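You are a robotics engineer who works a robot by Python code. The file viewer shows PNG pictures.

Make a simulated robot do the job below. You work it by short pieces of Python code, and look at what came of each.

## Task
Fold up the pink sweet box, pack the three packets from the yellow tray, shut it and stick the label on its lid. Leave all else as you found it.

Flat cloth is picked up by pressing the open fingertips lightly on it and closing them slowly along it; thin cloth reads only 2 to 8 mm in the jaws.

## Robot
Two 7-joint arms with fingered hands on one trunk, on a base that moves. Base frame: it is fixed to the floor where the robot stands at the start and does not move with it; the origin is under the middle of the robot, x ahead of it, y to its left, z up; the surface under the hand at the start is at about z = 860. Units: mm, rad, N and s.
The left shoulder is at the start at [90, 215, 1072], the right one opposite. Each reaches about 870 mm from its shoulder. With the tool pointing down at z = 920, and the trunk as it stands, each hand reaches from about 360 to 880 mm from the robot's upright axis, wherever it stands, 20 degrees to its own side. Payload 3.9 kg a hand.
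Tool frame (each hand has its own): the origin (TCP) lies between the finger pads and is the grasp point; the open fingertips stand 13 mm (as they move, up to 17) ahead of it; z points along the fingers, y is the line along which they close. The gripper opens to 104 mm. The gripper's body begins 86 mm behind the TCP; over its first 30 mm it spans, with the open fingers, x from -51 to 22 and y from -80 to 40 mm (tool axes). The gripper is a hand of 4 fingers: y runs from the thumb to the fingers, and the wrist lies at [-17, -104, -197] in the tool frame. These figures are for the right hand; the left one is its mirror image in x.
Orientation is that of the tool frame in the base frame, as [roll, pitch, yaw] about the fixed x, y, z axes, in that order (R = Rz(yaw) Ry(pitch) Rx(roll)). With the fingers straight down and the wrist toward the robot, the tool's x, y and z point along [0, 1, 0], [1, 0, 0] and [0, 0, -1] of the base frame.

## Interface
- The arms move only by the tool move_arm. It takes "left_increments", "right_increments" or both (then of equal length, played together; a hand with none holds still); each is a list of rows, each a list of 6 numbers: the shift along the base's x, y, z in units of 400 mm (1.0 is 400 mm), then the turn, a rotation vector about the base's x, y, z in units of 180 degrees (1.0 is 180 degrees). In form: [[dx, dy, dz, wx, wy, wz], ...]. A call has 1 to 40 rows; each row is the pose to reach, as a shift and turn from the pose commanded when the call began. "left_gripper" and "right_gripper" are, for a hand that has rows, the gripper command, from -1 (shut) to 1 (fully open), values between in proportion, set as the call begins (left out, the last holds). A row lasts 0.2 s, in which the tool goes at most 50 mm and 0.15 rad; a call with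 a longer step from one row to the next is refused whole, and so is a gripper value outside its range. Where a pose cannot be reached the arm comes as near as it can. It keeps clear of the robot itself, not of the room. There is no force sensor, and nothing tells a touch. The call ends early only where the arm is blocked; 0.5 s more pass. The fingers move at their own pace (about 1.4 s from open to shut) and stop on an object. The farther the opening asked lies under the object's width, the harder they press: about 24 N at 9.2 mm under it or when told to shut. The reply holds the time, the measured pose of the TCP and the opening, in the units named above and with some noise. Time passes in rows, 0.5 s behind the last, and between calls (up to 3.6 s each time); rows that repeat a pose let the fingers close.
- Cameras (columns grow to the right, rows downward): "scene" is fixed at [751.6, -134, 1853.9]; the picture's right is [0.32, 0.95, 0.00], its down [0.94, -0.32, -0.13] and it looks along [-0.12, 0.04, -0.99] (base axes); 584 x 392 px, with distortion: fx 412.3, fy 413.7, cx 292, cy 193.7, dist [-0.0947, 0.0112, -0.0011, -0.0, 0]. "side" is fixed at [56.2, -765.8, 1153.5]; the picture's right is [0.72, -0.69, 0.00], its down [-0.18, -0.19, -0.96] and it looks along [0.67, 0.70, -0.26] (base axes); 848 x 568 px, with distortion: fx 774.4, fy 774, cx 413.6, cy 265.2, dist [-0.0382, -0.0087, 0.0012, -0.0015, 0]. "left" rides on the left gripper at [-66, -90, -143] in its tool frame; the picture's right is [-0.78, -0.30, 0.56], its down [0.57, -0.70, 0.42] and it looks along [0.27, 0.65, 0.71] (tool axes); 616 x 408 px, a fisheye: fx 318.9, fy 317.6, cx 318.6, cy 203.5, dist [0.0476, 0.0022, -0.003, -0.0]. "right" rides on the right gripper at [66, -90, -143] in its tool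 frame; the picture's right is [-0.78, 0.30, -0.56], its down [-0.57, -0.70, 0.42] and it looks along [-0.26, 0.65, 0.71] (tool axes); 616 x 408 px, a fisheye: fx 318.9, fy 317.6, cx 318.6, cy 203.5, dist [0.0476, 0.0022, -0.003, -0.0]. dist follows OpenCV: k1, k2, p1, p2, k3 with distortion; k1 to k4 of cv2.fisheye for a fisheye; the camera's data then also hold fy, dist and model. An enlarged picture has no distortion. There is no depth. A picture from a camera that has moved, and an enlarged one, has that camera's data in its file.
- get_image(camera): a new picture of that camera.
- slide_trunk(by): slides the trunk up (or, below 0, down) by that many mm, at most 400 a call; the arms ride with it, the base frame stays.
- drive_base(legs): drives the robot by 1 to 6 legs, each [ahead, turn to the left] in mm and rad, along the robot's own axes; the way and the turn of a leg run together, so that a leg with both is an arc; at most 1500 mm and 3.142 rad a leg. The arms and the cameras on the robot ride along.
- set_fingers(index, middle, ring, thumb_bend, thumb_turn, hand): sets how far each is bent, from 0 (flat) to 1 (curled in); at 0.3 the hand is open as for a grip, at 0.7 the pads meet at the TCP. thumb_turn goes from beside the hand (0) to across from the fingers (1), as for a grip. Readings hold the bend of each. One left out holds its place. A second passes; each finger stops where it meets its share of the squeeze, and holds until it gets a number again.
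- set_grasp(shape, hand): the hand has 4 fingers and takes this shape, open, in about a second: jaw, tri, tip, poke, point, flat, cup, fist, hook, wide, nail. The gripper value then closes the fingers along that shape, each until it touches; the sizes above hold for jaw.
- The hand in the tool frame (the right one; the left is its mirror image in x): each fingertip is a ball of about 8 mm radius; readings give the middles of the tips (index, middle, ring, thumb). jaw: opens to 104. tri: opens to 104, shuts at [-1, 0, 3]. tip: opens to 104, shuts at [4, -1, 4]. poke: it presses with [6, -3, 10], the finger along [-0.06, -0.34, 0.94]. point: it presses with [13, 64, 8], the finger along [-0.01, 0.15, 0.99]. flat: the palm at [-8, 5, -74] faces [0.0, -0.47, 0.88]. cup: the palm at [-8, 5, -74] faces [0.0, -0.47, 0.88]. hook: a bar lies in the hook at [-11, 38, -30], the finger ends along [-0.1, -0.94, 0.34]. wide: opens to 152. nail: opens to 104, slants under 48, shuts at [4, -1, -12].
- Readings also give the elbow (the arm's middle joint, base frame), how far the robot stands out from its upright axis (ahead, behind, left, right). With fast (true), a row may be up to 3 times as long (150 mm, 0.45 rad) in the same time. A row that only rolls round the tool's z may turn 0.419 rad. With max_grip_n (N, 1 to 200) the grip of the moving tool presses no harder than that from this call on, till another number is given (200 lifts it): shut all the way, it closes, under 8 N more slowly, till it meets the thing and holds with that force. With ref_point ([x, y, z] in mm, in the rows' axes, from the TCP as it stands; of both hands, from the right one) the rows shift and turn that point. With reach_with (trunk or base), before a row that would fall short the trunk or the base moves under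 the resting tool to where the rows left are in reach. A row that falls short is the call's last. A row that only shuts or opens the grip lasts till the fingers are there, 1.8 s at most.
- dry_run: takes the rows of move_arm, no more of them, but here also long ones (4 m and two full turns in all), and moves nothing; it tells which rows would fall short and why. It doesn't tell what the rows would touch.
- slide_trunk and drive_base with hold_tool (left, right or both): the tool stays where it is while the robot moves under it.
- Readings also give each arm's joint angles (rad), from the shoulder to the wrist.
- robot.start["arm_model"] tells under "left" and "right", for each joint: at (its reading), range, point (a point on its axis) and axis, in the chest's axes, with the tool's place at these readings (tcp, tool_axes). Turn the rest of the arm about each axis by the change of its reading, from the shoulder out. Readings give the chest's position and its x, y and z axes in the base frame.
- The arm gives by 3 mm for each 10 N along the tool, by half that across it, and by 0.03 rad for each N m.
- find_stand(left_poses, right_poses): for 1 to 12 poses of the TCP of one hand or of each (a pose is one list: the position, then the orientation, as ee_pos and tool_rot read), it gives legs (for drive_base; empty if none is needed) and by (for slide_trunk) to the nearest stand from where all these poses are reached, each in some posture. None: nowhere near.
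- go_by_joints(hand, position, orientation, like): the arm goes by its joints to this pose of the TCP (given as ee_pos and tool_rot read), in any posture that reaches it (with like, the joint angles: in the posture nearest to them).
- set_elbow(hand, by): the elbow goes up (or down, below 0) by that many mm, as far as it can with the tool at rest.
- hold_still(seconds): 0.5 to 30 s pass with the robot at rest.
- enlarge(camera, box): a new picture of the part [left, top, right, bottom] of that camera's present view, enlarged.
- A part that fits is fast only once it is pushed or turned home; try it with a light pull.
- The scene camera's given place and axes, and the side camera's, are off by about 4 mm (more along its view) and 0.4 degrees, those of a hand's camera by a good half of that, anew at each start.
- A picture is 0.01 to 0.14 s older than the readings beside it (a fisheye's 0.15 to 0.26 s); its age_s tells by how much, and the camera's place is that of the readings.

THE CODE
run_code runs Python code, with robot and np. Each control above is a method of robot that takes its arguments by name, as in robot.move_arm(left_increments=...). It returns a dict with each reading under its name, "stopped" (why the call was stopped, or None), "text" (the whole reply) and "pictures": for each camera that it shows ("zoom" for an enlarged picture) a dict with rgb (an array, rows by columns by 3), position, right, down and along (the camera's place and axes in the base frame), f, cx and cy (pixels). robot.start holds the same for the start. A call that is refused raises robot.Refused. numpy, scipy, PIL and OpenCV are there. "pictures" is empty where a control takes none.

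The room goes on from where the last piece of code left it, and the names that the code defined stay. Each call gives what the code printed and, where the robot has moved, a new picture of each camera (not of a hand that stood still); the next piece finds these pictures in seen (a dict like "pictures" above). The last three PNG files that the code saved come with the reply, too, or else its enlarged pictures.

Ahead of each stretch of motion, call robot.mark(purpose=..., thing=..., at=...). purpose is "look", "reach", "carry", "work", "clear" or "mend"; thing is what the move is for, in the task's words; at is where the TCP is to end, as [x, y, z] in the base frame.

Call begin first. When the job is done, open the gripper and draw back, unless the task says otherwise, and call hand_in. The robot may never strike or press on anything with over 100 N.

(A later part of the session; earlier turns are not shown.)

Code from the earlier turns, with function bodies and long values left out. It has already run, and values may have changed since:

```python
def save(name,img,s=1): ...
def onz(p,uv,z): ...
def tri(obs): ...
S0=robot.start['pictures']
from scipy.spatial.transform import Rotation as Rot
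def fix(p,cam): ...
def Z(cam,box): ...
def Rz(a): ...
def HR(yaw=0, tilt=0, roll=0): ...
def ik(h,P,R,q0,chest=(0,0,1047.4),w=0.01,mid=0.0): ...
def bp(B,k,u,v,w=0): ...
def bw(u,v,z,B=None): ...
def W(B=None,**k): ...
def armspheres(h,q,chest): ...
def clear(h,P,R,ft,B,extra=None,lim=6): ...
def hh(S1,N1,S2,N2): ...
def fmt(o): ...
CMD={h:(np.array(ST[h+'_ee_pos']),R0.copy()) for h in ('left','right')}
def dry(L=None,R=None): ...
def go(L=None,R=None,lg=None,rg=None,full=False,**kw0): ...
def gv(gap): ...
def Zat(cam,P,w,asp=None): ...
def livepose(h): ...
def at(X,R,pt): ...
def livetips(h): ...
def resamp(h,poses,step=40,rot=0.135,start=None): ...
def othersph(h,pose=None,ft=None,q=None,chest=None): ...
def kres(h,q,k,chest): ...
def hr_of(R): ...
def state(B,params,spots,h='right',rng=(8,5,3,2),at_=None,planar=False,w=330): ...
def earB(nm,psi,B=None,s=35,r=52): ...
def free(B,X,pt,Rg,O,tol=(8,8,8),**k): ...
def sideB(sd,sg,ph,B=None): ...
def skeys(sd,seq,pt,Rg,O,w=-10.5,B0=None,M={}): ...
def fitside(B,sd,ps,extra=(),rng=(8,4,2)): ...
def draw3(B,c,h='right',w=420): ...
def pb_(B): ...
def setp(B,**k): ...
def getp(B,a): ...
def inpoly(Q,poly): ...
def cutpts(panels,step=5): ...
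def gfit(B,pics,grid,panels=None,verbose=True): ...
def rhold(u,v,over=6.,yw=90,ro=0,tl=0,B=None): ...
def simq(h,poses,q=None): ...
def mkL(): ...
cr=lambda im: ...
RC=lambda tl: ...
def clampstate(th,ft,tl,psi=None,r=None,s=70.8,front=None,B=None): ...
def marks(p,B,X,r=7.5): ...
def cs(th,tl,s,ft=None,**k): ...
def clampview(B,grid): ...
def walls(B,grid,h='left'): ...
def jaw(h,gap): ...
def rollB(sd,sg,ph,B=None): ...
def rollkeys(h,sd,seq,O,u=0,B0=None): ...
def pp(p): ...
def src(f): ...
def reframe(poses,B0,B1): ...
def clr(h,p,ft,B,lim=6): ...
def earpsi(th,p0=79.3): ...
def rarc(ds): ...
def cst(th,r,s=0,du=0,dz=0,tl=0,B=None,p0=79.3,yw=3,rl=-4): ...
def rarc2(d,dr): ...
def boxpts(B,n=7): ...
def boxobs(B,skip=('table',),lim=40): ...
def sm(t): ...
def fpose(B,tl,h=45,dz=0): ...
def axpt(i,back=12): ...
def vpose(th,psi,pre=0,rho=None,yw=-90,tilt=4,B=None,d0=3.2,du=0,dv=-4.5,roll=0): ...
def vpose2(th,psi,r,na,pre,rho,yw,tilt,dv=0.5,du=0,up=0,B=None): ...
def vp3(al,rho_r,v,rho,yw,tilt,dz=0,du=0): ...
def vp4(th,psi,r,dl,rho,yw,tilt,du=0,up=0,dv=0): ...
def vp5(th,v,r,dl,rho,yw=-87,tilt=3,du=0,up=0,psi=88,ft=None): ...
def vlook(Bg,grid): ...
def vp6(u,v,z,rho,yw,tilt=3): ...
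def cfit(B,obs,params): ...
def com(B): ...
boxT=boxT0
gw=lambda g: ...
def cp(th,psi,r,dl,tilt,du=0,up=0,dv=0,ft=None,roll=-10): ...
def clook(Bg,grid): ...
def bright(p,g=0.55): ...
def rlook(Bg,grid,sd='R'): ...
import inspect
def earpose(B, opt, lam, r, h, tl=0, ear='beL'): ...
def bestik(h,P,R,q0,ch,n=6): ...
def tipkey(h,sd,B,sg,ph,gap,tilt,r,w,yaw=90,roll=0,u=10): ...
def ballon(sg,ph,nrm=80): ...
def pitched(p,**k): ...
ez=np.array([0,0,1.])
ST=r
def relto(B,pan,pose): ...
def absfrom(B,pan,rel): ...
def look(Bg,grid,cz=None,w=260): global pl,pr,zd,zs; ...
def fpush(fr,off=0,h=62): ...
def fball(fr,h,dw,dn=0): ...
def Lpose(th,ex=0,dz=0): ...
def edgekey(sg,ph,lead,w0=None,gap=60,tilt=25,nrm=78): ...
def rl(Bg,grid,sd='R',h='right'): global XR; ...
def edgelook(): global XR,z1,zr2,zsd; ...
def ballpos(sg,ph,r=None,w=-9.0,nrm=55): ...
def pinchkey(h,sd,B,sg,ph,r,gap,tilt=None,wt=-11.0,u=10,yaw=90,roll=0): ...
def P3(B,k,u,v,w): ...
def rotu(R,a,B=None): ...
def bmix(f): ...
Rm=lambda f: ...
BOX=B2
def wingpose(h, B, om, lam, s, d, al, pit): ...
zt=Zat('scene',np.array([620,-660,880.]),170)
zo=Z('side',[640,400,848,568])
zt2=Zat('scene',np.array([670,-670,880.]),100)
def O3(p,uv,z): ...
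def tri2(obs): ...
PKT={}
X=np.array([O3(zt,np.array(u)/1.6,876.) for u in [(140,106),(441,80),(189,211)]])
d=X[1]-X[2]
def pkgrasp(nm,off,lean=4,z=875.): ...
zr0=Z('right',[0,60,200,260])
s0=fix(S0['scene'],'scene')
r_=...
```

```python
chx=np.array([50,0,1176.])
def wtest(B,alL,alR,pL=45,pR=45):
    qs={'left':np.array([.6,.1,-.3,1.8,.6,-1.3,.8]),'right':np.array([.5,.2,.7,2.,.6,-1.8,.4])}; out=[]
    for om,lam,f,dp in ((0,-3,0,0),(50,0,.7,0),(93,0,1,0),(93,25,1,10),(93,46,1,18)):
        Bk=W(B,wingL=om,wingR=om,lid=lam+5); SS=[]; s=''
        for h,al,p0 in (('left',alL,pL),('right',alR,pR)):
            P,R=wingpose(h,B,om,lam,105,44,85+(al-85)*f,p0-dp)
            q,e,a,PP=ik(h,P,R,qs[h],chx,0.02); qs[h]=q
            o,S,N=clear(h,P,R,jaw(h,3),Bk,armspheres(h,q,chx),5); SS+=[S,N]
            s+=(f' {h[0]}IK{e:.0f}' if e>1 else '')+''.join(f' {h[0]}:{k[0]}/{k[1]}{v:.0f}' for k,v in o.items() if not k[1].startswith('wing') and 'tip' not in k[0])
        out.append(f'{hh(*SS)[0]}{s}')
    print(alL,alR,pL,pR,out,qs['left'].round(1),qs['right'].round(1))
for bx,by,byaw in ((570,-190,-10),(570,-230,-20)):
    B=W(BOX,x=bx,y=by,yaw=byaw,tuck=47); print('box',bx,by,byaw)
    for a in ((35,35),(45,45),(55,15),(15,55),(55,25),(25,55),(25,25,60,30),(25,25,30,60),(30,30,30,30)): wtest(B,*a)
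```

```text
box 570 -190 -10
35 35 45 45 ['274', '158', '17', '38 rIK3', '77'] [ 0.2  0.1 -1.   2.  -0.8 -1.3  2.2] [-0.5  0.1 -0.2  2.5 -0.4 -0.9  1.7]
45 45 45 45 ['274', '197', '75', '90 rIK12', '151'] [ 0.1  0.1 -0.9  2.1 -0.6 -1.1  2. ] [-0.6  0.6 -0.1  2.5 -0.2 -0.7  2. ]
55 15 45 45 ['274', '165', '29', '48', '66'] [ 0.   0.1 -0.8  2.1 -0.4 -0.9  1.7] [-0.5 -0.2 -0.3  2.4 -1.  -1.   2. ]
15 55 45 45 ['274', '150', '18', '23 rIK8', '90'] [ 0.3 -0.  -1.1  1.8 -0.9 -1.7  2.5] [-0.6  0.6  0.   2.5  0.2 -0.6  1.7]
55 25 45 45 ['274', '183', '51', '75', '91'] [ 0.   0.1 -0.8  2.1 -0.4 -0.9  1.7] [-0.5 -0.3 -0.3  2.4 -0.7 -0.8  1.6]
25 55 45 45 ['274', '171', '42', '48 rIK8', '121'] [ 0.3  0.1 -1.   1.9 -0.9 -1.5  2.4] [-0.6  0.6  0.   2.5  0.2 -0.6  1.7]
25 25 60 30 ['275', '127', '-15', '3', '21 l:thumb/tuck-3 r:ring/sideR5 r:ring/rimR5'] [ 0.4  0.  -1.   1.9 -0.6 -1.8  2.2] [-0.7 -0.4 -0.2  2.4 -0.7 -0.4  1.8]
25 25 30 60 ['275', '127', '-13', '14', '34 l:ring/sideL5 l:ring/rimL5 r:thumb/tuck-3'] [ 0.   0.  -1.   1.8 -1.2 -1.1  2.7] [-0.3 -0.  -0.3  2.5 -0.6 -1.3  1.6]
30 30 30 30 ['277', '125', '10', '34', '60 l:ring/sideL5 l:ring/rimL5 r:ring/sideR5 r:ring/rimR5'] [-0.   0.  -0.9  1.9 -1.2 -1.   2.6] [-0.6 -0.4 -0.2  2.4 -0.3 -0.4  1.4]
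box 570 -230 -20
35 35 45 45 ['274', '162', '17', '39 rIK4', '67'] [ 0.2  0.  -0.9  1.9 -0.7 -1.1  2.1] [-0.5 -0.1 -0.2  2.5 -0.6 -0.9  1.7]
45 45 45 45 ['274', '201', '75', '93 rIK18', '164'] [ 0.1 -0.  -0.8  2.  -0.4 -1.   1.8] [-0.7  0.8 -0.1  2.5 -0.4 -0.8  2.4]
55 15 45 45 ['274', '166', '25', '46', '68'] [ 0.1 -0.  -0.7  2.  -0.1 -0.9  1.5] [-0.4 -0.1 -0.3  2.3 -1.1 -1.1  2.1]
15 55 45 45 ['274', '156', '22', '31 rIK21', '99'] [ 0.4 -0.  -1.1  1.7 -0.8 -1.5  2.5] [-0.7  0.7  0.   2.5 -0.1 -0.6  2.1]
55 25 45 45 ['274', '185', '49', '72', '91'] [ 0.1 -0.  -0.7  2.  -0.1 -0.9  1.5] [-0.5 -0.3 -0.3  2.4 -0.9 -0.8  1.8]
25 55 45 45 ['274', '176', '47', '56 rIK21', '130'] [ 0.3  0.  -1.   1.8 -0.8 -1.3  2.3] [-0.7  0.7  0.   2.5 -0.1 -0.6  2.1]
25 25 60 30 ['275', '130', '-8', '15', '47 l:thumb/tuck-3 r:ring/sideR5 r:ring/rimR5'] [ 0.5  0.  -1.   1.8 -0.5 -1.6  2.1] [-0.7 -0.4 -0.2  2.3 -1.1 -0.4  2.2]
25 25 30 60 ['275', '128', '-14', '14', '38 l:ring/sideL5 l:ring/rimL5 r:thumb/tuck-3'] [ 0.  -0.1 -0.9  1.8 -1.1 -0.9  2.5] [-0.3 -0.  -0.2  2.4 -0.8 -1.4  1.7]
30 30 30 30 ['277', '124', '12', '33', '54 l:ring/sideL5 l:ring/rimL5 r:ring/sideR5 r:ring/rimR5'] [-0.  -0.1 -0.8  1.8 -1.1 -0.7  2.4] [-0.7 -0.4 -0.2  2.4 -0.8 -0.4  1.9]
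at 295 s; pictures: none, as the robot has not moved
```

```python
def wingpose2(h,B,om,lam,s,d,al,pit):
    P,R=wingpose(h,B,om,lam,s,d,al,pit); X=P+R@[0,0,3.5]
    return at(X,R@np.diag([-1,-1,1.]),[0,0,3.5])
def wtest2(B,chx,al0,p0,pe,al1=5):
    qs={'left':np.array([1.4,.5,-1.4,1.4,1.6,-.8,-.4]),'right':np.array([1.4,.5,1.4,1.4,-1.6,-.8,.4])}; out=[]
    KS=((93,46,al1,pe),(93,25,al1,(pe+p0)/2),(93,0,al1,p0),(45,0,(al0+al1)/2,p0),(0,-3,al0,p0))
    for i,(om,lam,al,pit) in enumerate(KS):
        Bk=W(B,wingL=om,wingR=om,lid=lam+5); SS=[]; s=''
        for h in ('left','right'):
            P,R=wingpose2(h,B,om,lam,96,42,al,pit)
            q,e,a,PP=ik(h,P,R,qs[h],chx,0.01); qs[h]=q
            o,S,N=clear(h,P,R,jaw(h,3),Bk,armspheres(h,q,chx),5); SS+=[S,N]
            s+=(f' {h[0]}IK{e:.0f}/{a:.2f}' if e>1 or a>.02 else '')+''.join(f' {h[0]}:{k[0]}/{k[1]}{v:.0f}' for k,v in o.items() if not k[1].startswith('wing') and 'tip' not in k[0])
        out.append(s or 'ok')
    print(al0,p0,pe,out[::-1],qs['left'].round(1),qs['right'].round(1))
for cx,bx,by,byaw in ((50,500,-319,-2),(50,480,-190,-10),(50,480,-150,-5),(50,520,-170,-10)):
    B=W(BOX,x=bx,y=by,yaw=byaw,tuck=47); print('base',cx,'box',bx,by,byaw)
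    for a in ((70,35,10),(70,45,15),(60,40,10),(80,45,15)): wtest2(B,np.array([cx,0,1176.]),*a)
```

```text
base 50 box 500 -319 -2
70 35 10 [' rIK25/0.09', 'ok', 'ok', 'ok', ' l:ring/tuck0 r:ring/tuck0'] [ 1.8  0.6 -2.   1.3  0.2  1.   0.1] [ 1.6  1.3 -2.5  0.8  0.1  2.  -0.6]
70 45 15 [' rIK50/0.12', 'ok', 'ok', ' l:ring/tuck2 r:ring/tuck2', ' l:ring/tuck-6 l:palm/tuck0 r:ring/tuck-6 r:palm/tuck0'] [ 1.2  0.3 -0.7  1.4  1.9 -1.4 -2. ] [-1.1  2.5  0.   1.   0.2  1.9 -0.6]
60 40 10 [' rIK5/0.02', 'ok', 'ok', 'ok', ' l:ring/tuck0 r:ring/tuck0'] [ 2.   0.6 -2.1  1.5  0.5  0.8  0.1] [ 1.6  1.3 -2.5  0.7  0.2  2.  -0.4]
80 45 15 [' rIK63/0.15', 'ok', 'ok', ' l:ring/tuck2 r:ring/tuck2', ' l:ring/tuck-6 l:palm/tuck0 r:ring/tuck-6 r:palm/tuck0'] [ 1.2  0.2 -0.6  1.2  1.9 -1.6 -2.1] [-1.1  2.5  0.1  0.9  0.1  1.9 -0.7]
base 50 box 480 -190 -10
70 35 10 ['ok', 'ok', 'ok', 'ok', ' l:ring/tuck0 r:ring/tuck0'] [ 0.9  0.3 -0.3  1.5  1.8 -1.8 -2.2] [ 0.4  1.2 -0.2  1.2 -0.9  1.9  0.3]
70 45 15 ['ok', 'ok', 'ok', ' l:ring/tuck2 r:ring/tuck2', ' l:ring/tuck-6 l:palm/tuck0 r:ring/tuck-6 r:palm/tuck0'] [ 1.   0.4 -0.5  1.5  1.9 -1.8 -2.1] [-1.1  2.3  0.5  1.3  0.   1.7 -0.2]
60 40 10 ['ok', 'ok', 'ok', 'ok', ' l:ring/tuck0 r:ring/tuck0'] [ 0.8  0.4 -0.4  1.6  1.7 -1.7 -2. ] [ 0.2  1.3 -0.1  1.4 -0.8  1.7  0.4]
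80 45 15 ['ok', 'ok', 'ok', ' l:ring/tuck2 r:ring/tuck2', ' l:ring/tuck-6 l:palm/tuck0 r:ring/tuck-6 r:palm/tuck0'] [ 1.1  0.4 -0.5  1.3  1.9 -1.9 -2.2] [-1.1  2.5  0.3  1.1  0.1  1.8 -0.4]
base 50 box 480 -150 -5
70 35 10 ['ok', 'ok', 'ok', 'ok', ' l:ring/tuck0 r:ring/tuck0'] [ 0.9  0.7 -0.5  1.7  2.1 -1.5 -2.2] [ 0.5  1.2 -0.3  1.2 -0.8  1.9  0.3]
70 45 15 ['ok', 'ok', 'ok', ' l:ring/tuck2 r:ring/tuck2', ' l:ring/tuck-6 l:palm/tuck0 r:ring/tuck-6 r:palm/tuck0'] [ 0.8  0.3 -0.2  1.6  1.7 -2.  -1.9] [-1.1  2.5  0.5  1.3  0.1  1.7 -0.2]
60 40 10 ['ok', 'ok', 'ok', 'ok', ' l:ring/tuck0 r:ring/tuck0'] [ 0.9  0.9 -0.7  1.8  2.1 -1.3 -2. ] [ 0.4  1.2 -0.2  1.4 -0.8  1.7  0.4]
80 45 15 [' rIK8/0.02', 'ok', 'ok', ' l:ring/tuck2 r:ring/tuck2', ' l:ring/tuck-6 l:palm/tuck0 r:ring/tuck-6 r:palm/tuck0'] [ 0.9  0.4 -0.3  1.5  1.8 -2.  -2.1] [-1.1  2.5  0.4  1.2  0.1  1.8 -0.4]
base 50 box 520 -170 -10
70 35 10 ['ok', 'ok', 'ok', 'ok', ' l:ring/tuck0 r:ring/tuck0'] [ 1.   0.4 -0.4  1.3  1.9 -1.8 -2.3] [ 0.5  1.1 -0.2  1.1 -1.   2.   0.3]
70 45 15 ['ok', 'ok', 'ok', ' l:ring/tuck2 r:ring/tuck2', ' l:ring/tuck-6 l:palm/tuck0 r:ring/tuck-6 r:palm/tuck0'] [ 1.1  0.4 -0.5  1.2  1.9 -1.8 -2.2] [ 0.6  1.1 -0.3  1.1 -1.   2.   0.4]
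60 40 10 ['ok', 'ok', 'ok', 'ok', ' l:ring/tuck0 r:ring/tuck0'] [ 0.9  0.4 -0.3  1.5  1.8 -1.7 -2.1] [ 0.4  1.1 -0.2  1.3 -1.   1.8  0.5]
80 45 15 ['ok', 'ok', 'ok', ' l:ring/tuck2 r:ring/tuck2', ' l:ring/tuck-6 l:palm/tuck0 r:ring/tuck-6 r:palm/tuck0'] [ 1.2  0.3 -0.5  1.   1.9 -2.  -2.4] [ 0.9  1.3 -0.8  1.  -0.8  2.   0.2]
at 295 s; pictures: none, as the robot has not moved
```

```python
ev=Rz(np.radians(BOX['yaw']))@np.array([0,1,0.]); eu=Rz(np.radians(BOX['yaw']))@np.array([1,0,0.])
def tuckpose(B,tau,d=40,v=-50,lag=0):
    Bk=W(B,tuck=tau); R,t=boxT(Bk)['tuck']
    Rt=HR(B['yaw'],B['back']+B['lid']+tau-90-lag,0)
    return at(bp(Bk,'tuck',287.5+d,v,0),Rt,[0,0,3.5]),Bk
PR,RR=CMD['right']; (Pt,Rt),_=tuckpose(BOX,0,lag=-10); print(Pt,hr_of(Rt))
Rm=lambda f: Rot.from_rotvec(Rot.from_matrix(Rt@RR.T).as_rotvec()*f).as_matrix()@RR
Rr=[(PR+ez*2,RR),(PR+ez*10,RR),(PR+ez*45,Rm(.03))]
Rr+=resamp('right',[(bw(5,-125,1010),Rm(.3)),(bw(40,-150,1085),Rm(.68)),(bw(88,-140,1110),Rm(.93)),(Pt-ev*40,Rt),(Pt,Rt)],start=Rr[-1],step=45,rot=.145)
def chk1(h,poses,Bs,ft,lim=8,skip=()):
    q=np.array(ST[h+'_joint angles']); ch=np.array(ST['chest position']); oh='left' if h=='right' else 'right'; O=othersph(oh)
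    for i,p in enumerate(poses):
        B=Bs[min(i,len(Bs)-1)] if isinstance(Bs,list) else Bs
        q,e,a,PP=ik(h,p[0],p[1],q,ch,0.03)
        o,S,N=clear(h,p[0],p[1],ft,B,armspheres(h,q,ch),lim)
        d=(np.linalg.norm(S[:,None,:3]-O[None,:,:3],axis=-1)-S[:,3:4]-O[:,3]).min()
        print(i,p[0].round(0),(f'IK!{e:.0f},{a:.2f}' if e>2 or a>.02 else ''),fmt({k:v for k,v in o.items() if k[1] not in skip}),f'HH{d:.0f}' if d<40 else '')
    print('q',q.round(2))
chk1('right',Rr,BOX,jaw('right',40),10,('feR','beR'))
cre=[tuckpose(BOX,t,lag=l) for t,l in zip(np.linspace(8,88,10),np.linspace(-9,3,10))]
chk1('right',[c[0] for c in cre],[c[1] for c in cre],jaw('right',3),15,('tuck',))
print(dry(None,Rr+[c[0] for c in cre]))
```

```text
[ 594.4 -372.7 1117.5] [-2.  5.  0.]
0 [ 494. -429.  897.]   
1 [ 494. -429.  905.]   
2 [ 494. -429.  940.]   
3 [ 497. -434.  964.]   
4 [ 499. -439.  987.]   
5 [ 501. -445. 1011.]   
6 [ 510. -451. 1029.]   
7 [ 518. -457. 1047.]  ring/wingR:9 
8 [ 526. -464. 1065.]   
9 [ 534. -470. 1083.]   
10 [ 550. -468. 1093.]   
11 [ 568. -465. 1102.]   
12 [ 584. -458. 1111.]   
13 [ 592. -416. 1117.]   
14 [ 594. -373. 1118.]   
q [ 0.5  1.4 -0.1  2.   1.1 -1.4  0.6]
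0 [ 588. -372. 1118.]   
1 [ 582. -372. 1117.]   
2 [ 575. -372. 1115.]   
3 [ 569. -372. 1112.]   
4 [ 564. -372. 1108.]   
5 [ 559. -371. 1104.]   
6 [ 555. -371. 1098.]   
7 [ 552. -371. 1092.]   
8 [ 549. -371. 1086.]   
9 [ 548. -371. 1080.]   
q [-0.3  0.2  0.1  2.2  0.3  0.1 -0. ]
DRY ['every row is in reach']
True
at 295 s; pictures: scene, side
```

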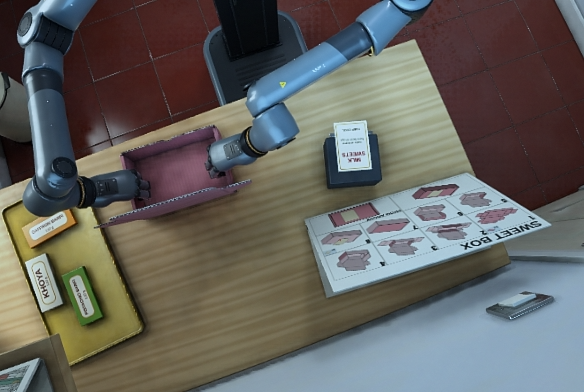

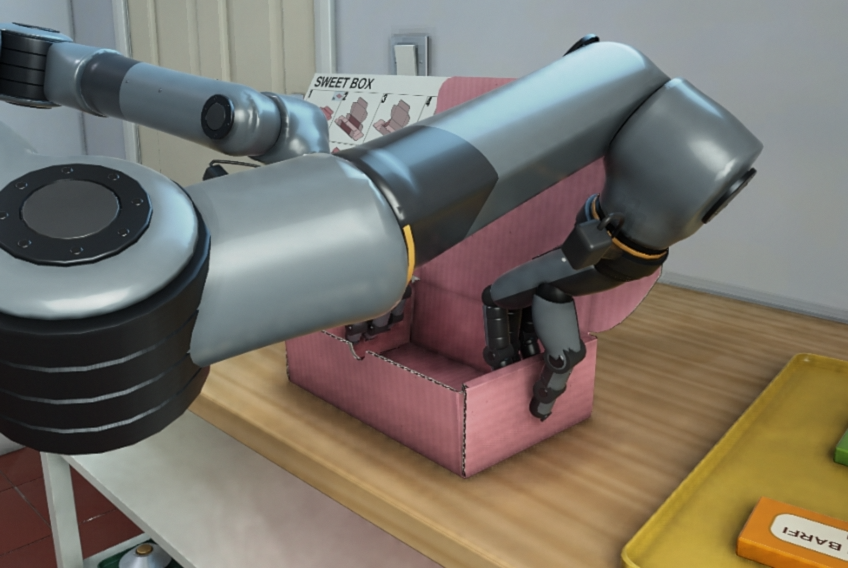

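```python
robot.mark(purpose='clear',thing='right wall of the sweet box',at=Rr[1][0].round(0).tolist())
r=go(None,Rr[:2],rg=gv(40),full=True)
zl2=Zat('left',bw(-10,-105,885),130); z1=Zat('scene',bw(-20,-100,900),80); z3=Zat('side',bw(-40,-110,915),160)
save('a.png',bright(zl2,.5)['rgb'],1.3); save('b.png',bright(z1)['rgb'],1.4); save('c.png',bright(z3)['rgb'],1.0)
```

```text
t 296.0 stopped None chest [-1.3, -1.0, 1176.4]
  left [ 503.  -204.8  892.2] dev [ 1.3 -1.   1.2] [-0.7 -0.1 -0.2] gap 11.4 q [ 1.4  0.4 -1.4  1.5  1.6 -0.7 -0.3]
     wide [0.67, 0.66, 0.65, 0.68, 1.0] [[-8.0, 12.3, 3.5], [10.8, 13.9, 2.9], [30.3, 14.7, -0.9], [0.2, -6.4, 0.9]] [378.0, 237.0, 1144.2]
  right [ 495.5 -428.5  905.3] dev [ 1.2  0.3 -0. ] [-0.  -0.3  0.3] gap 20.6 q [ 0.3  1.1  0.   1.5  1.8 -1.7 -1.3]
     jaw [0.63, 0.62, 0.64, 0.6, 1.0] [[7.8, 17.3, 4.1], [-11.0, 18.3, 4.1], [-31.0, 15.9, -1.3], [0.4, -22.9, 3.0]] [155.9, -482.2, 1065.3]
  TXT ["right joints allow a turn about the tool's z of: [3.84, -1.92]"]
at 296 s; pictures: scene, right, side, a.png, b.png, c.png
```

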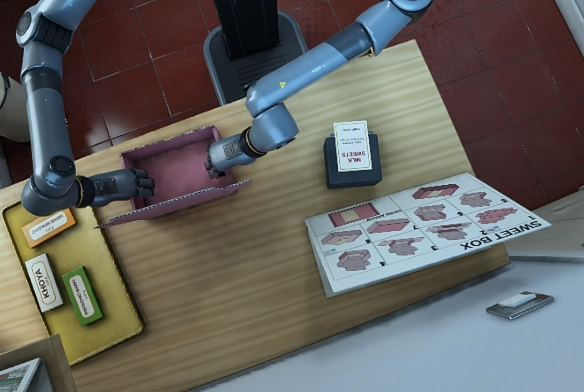

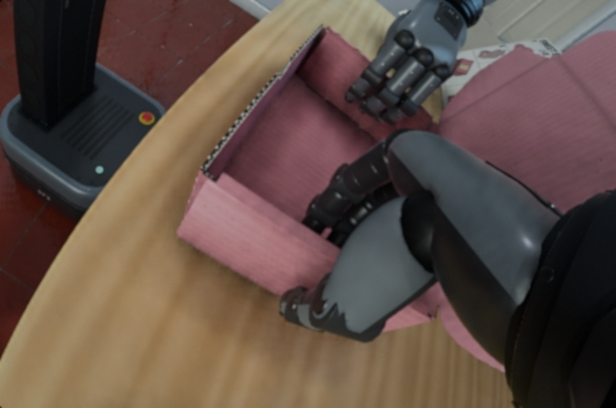

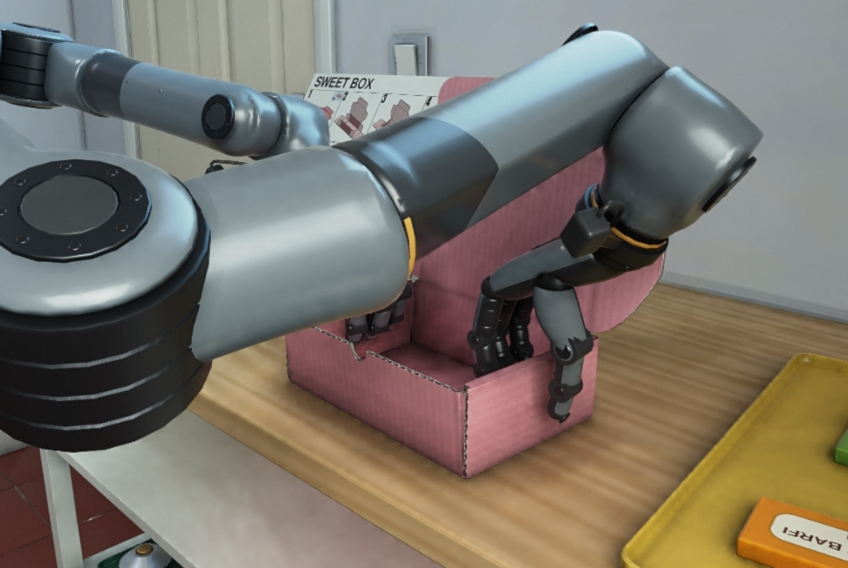

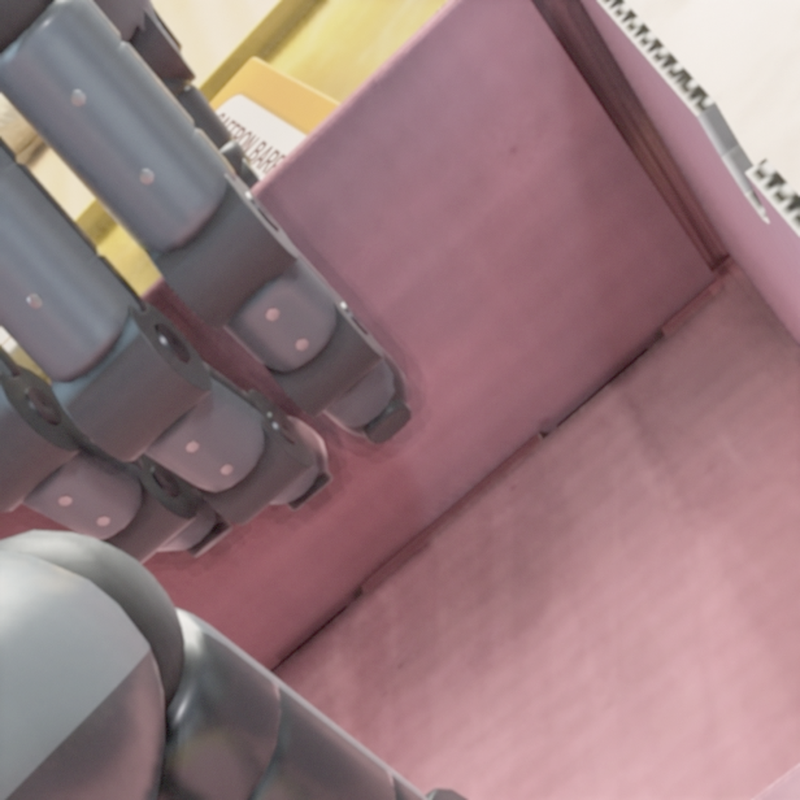

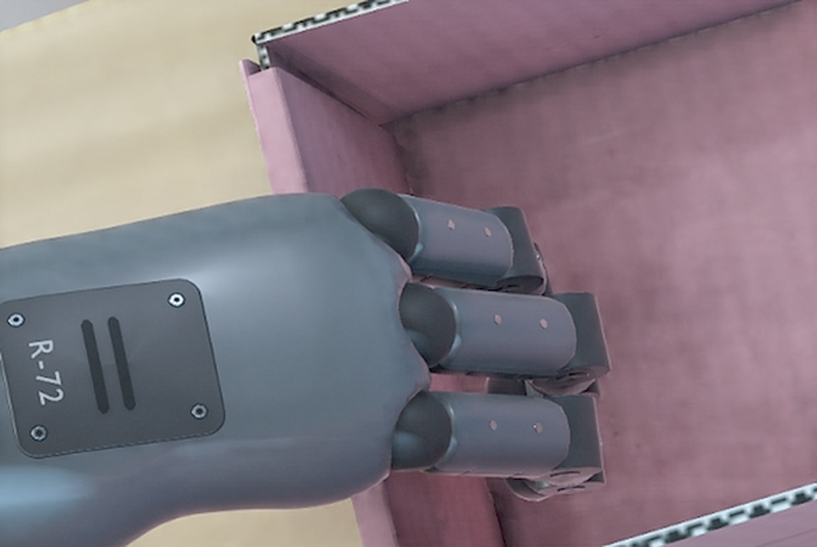

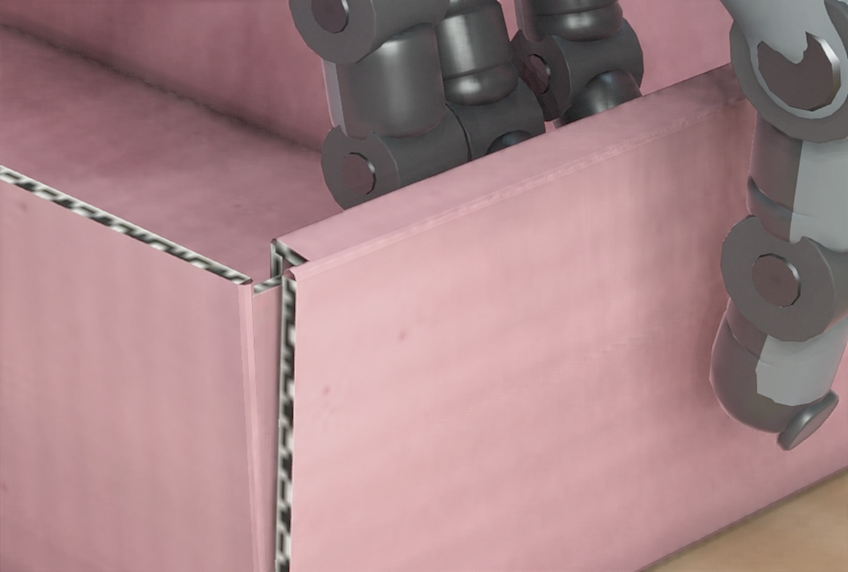

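```python
robot.mark(purpose='reach',thing='tuck flap of the lid',at=Pt.round(0).tolist())
r=go(None,Rr[2:],full=True)
B2=look(BOX,[{'x':(3,1),'y':(3,1),'yaw':(1.5,.5)},{'front':(3,1)},{'back':(2,.5)},{'lid':(3,.5)},{'sideR':(5,1)}],w=300)
P,R=livepose('right'); XR=[P+R@t for t in livetips('right')]; T=boxT(B2)['tuck']; print(((np.array(XR)-T[1])@T[0]-[287.5,0,0]).round(1))
```

```text
t 299.6 stopped None chest [-1.9, -0.4, 1175.2]
  left [ 503.1 -204.8  892.1] dev [ 1.4 -1.   1.1] [-0.6 -0.1 -0.2] gap 11.5 q [ 1.4  0.4 -1.4  1.5  1.6 -0.7 -0.3]
     wide [0.67, 0.66, 0.65, 0.68, 1.0] [[-8.0, 12.3, 3.5], [10.8, 13.9, 2.9], [30.3, 14.7, -0.9], [0.2, -6.4, 0.9]] [377.9, 233.7, 1142.0]
  right [ 594.  -373.  1116.7] dev [-0.4 -0.3 -0.8] [0.1 0.2 0.3] gap 38.4 q [ 0.5  1.4 -0.2  2.   1.2 -1.3  0.6]
     jaw [0.55, 0.54, 0.55, 0.55, 1.0] [[9.0, 27.1, 3.6], [-11.0, 27.4, 3.5], [-32.4, 27.4, 0.0], [0.2, -28.2, 2.7]] [170.3, -497.9, 1165.0]
  TXT ["right joints allow a turn about the tool's z of: [2.793, -2.094]"]
gfit {'x': 500.1, 'y': -320.8, 'yaw': -2.1, 'front': 85.2, 'back': 85.0, 'lid': -0.5, 'sideR': 89.6} 913
[[ 44.7 -37.1 -24.9]
 [ 44.8 -58.1 -25.7]
 [ 48.7 -78.1 -25.1]
 [ 35.7 -47.3  29.2]]
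at 300 s; pictures: scene, right, side, a.png, b.png, c.png
```

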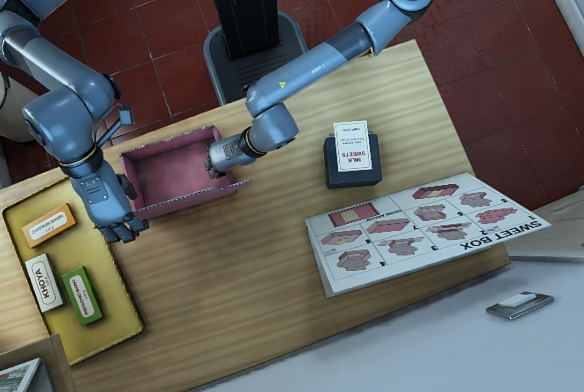

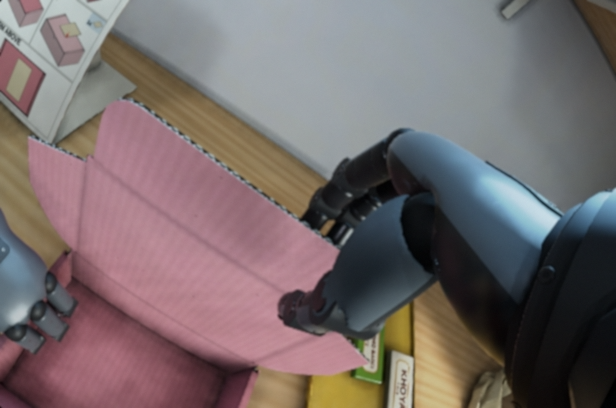

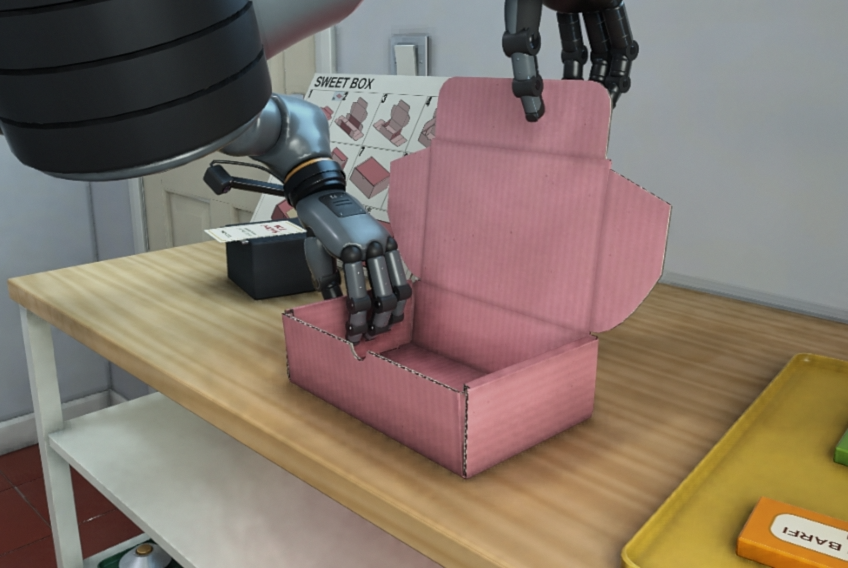

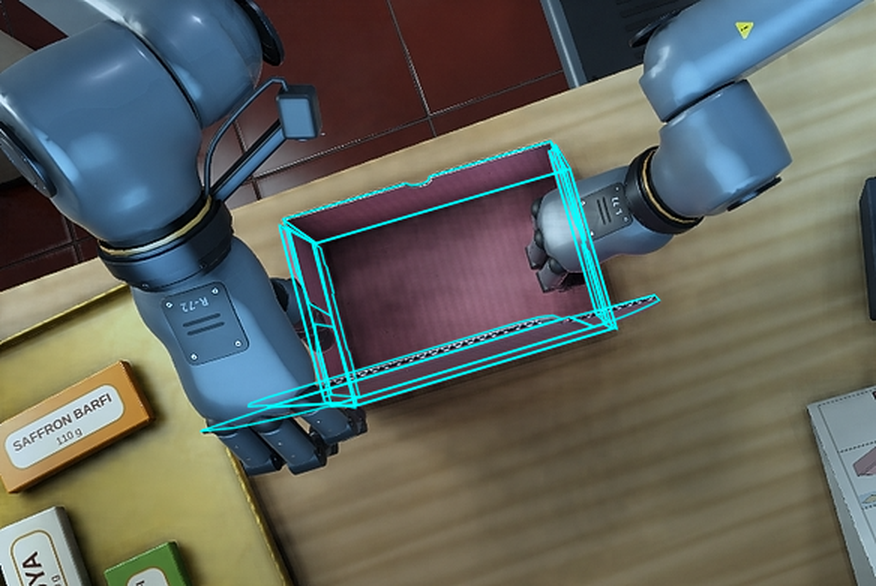

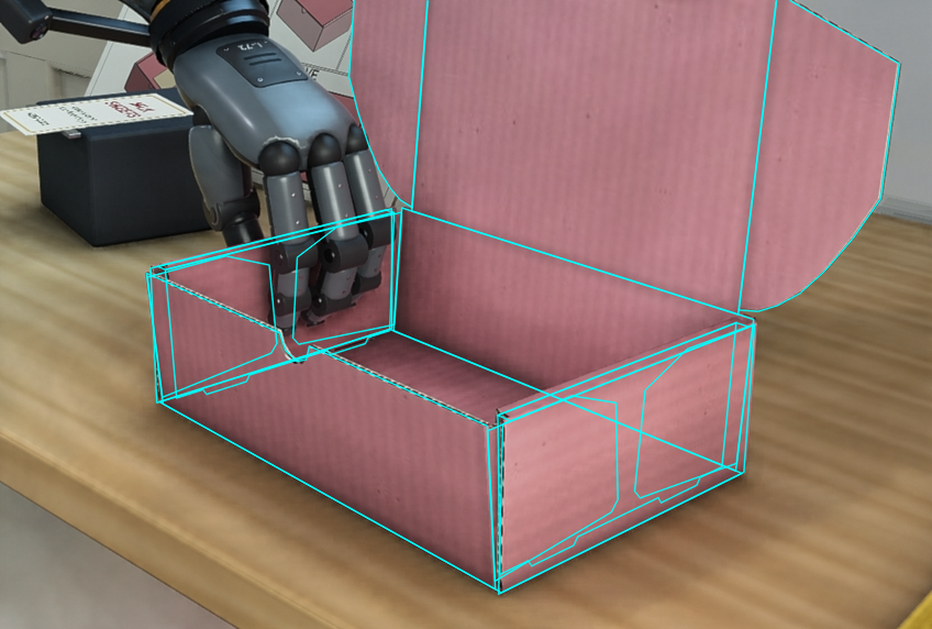

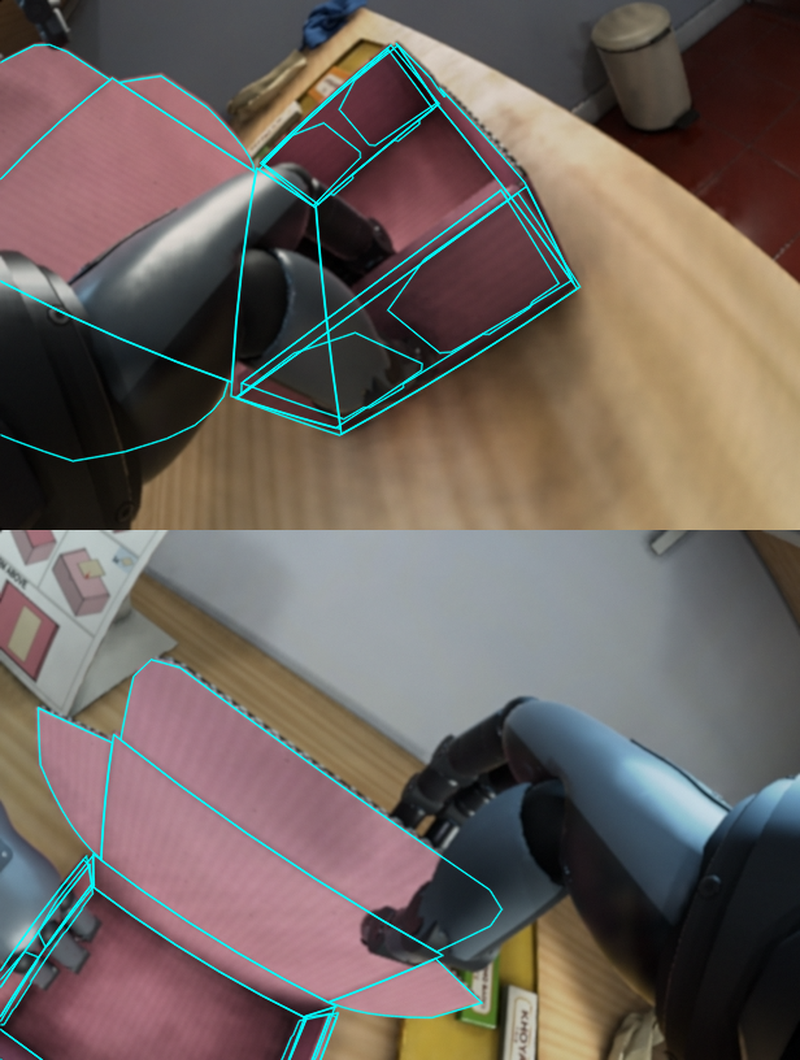

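```python
BOX=B2
taus=[5,13,22,32,42,52,62,72,81,88]; lags=[-12,-12,-11,-9,-7,-5,-2,1,4,7]
cre=[tuckpose(BOX,t,d=40.5,v=-48,lag=l) for t,l in zip(taus,lags)]
Rr=[c[0] for c in cre]
if dry(None,Rr):
    robot.mark(purpose='work',thing='tuck flap of the lid',at=Rr[-1][0].round(0).tolist())
    r=go(None,[CMD['right']],rg=-1)
    r=go(None,Rr,full=True)
    B2=look(W(BOX,tuck=88),[{'x':(3,1),'y':(3,1),'yaw':(1.5,.5)},{'lid':(8,1),'tuck':(12,2)},{'back':(3,.5)}],w=300)
```

```text
DRY ['every row is in reach']
t 301.7 stopped None chest [-1.7, -0.2, 1175.2]
  left [ 503.1 -204.8  892.1] dev [ 1.4 -1.   1.1] [-0.6 -0.1 -0.2] gap 11.4 q [ 1.4  0.4 -1.4  1.5  1.6 -0.7 -0.3]
  right [ 594.2 -373.1 1116.4] dev [-0.2 -0.4 -1.1] [0.1 0.3 0.4] gap 0.0 q [ 0.5  1.4 -0.2  2.   1.2 -1.3  0.6]
  TXT ["right joints allow a turn about the tool's z of: [2.793, -2.094]"]
t 304.1 stopped None chest [-1.4, 0.8, 1176.3]
  left [ 502.8 -204.9  892.1] dev [ 1.1 -1.1  1.1] [-0.7 -0.1 -0.2] gap 11.1 q [ 1.4  0.4 -1.4  1.5  1.6 -0.7 -0.3]
     wide [0.67, 0.66, 0.65, 0.68, 1.0] [[-8.0, 12.3, 3.5], [10.8, 13.9, 2.9], [30.3, 14.7, -0.9], [-0.1, -6.1, 1.7]] [377.9, 233.7, 1142.0]
  right [ 546.3 -370.5 1083.7] dev [-2.3  0.1  3.5] [-0.6 -0.4  0.3] gap 0.0 q [-0.3  0.3  0.2  2.2 -0.3  0.   0.6]
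     jaw [0.69, 0.71, 0.71, 0.69, 1.0] [[8.0, 4.2, 4.2], [-11.4, 3.7, 3.7], [-31.0, 3.9, 0.8], [0.2, -10.0, 1.5]] [18.4, -304.2, 900.1]
  TXT ["right joints allow a turn about the tool's z of: [0.349, -5.061]"]
gfit {'x': 499.8, 'y': -321.1, 'yaw': -1.9, 'lid': 1.1, 'tuck': 81.6, 'back': 85.0} 852
at 304 s; pictures: scene, right, side, a.png, b.png, c.png
```

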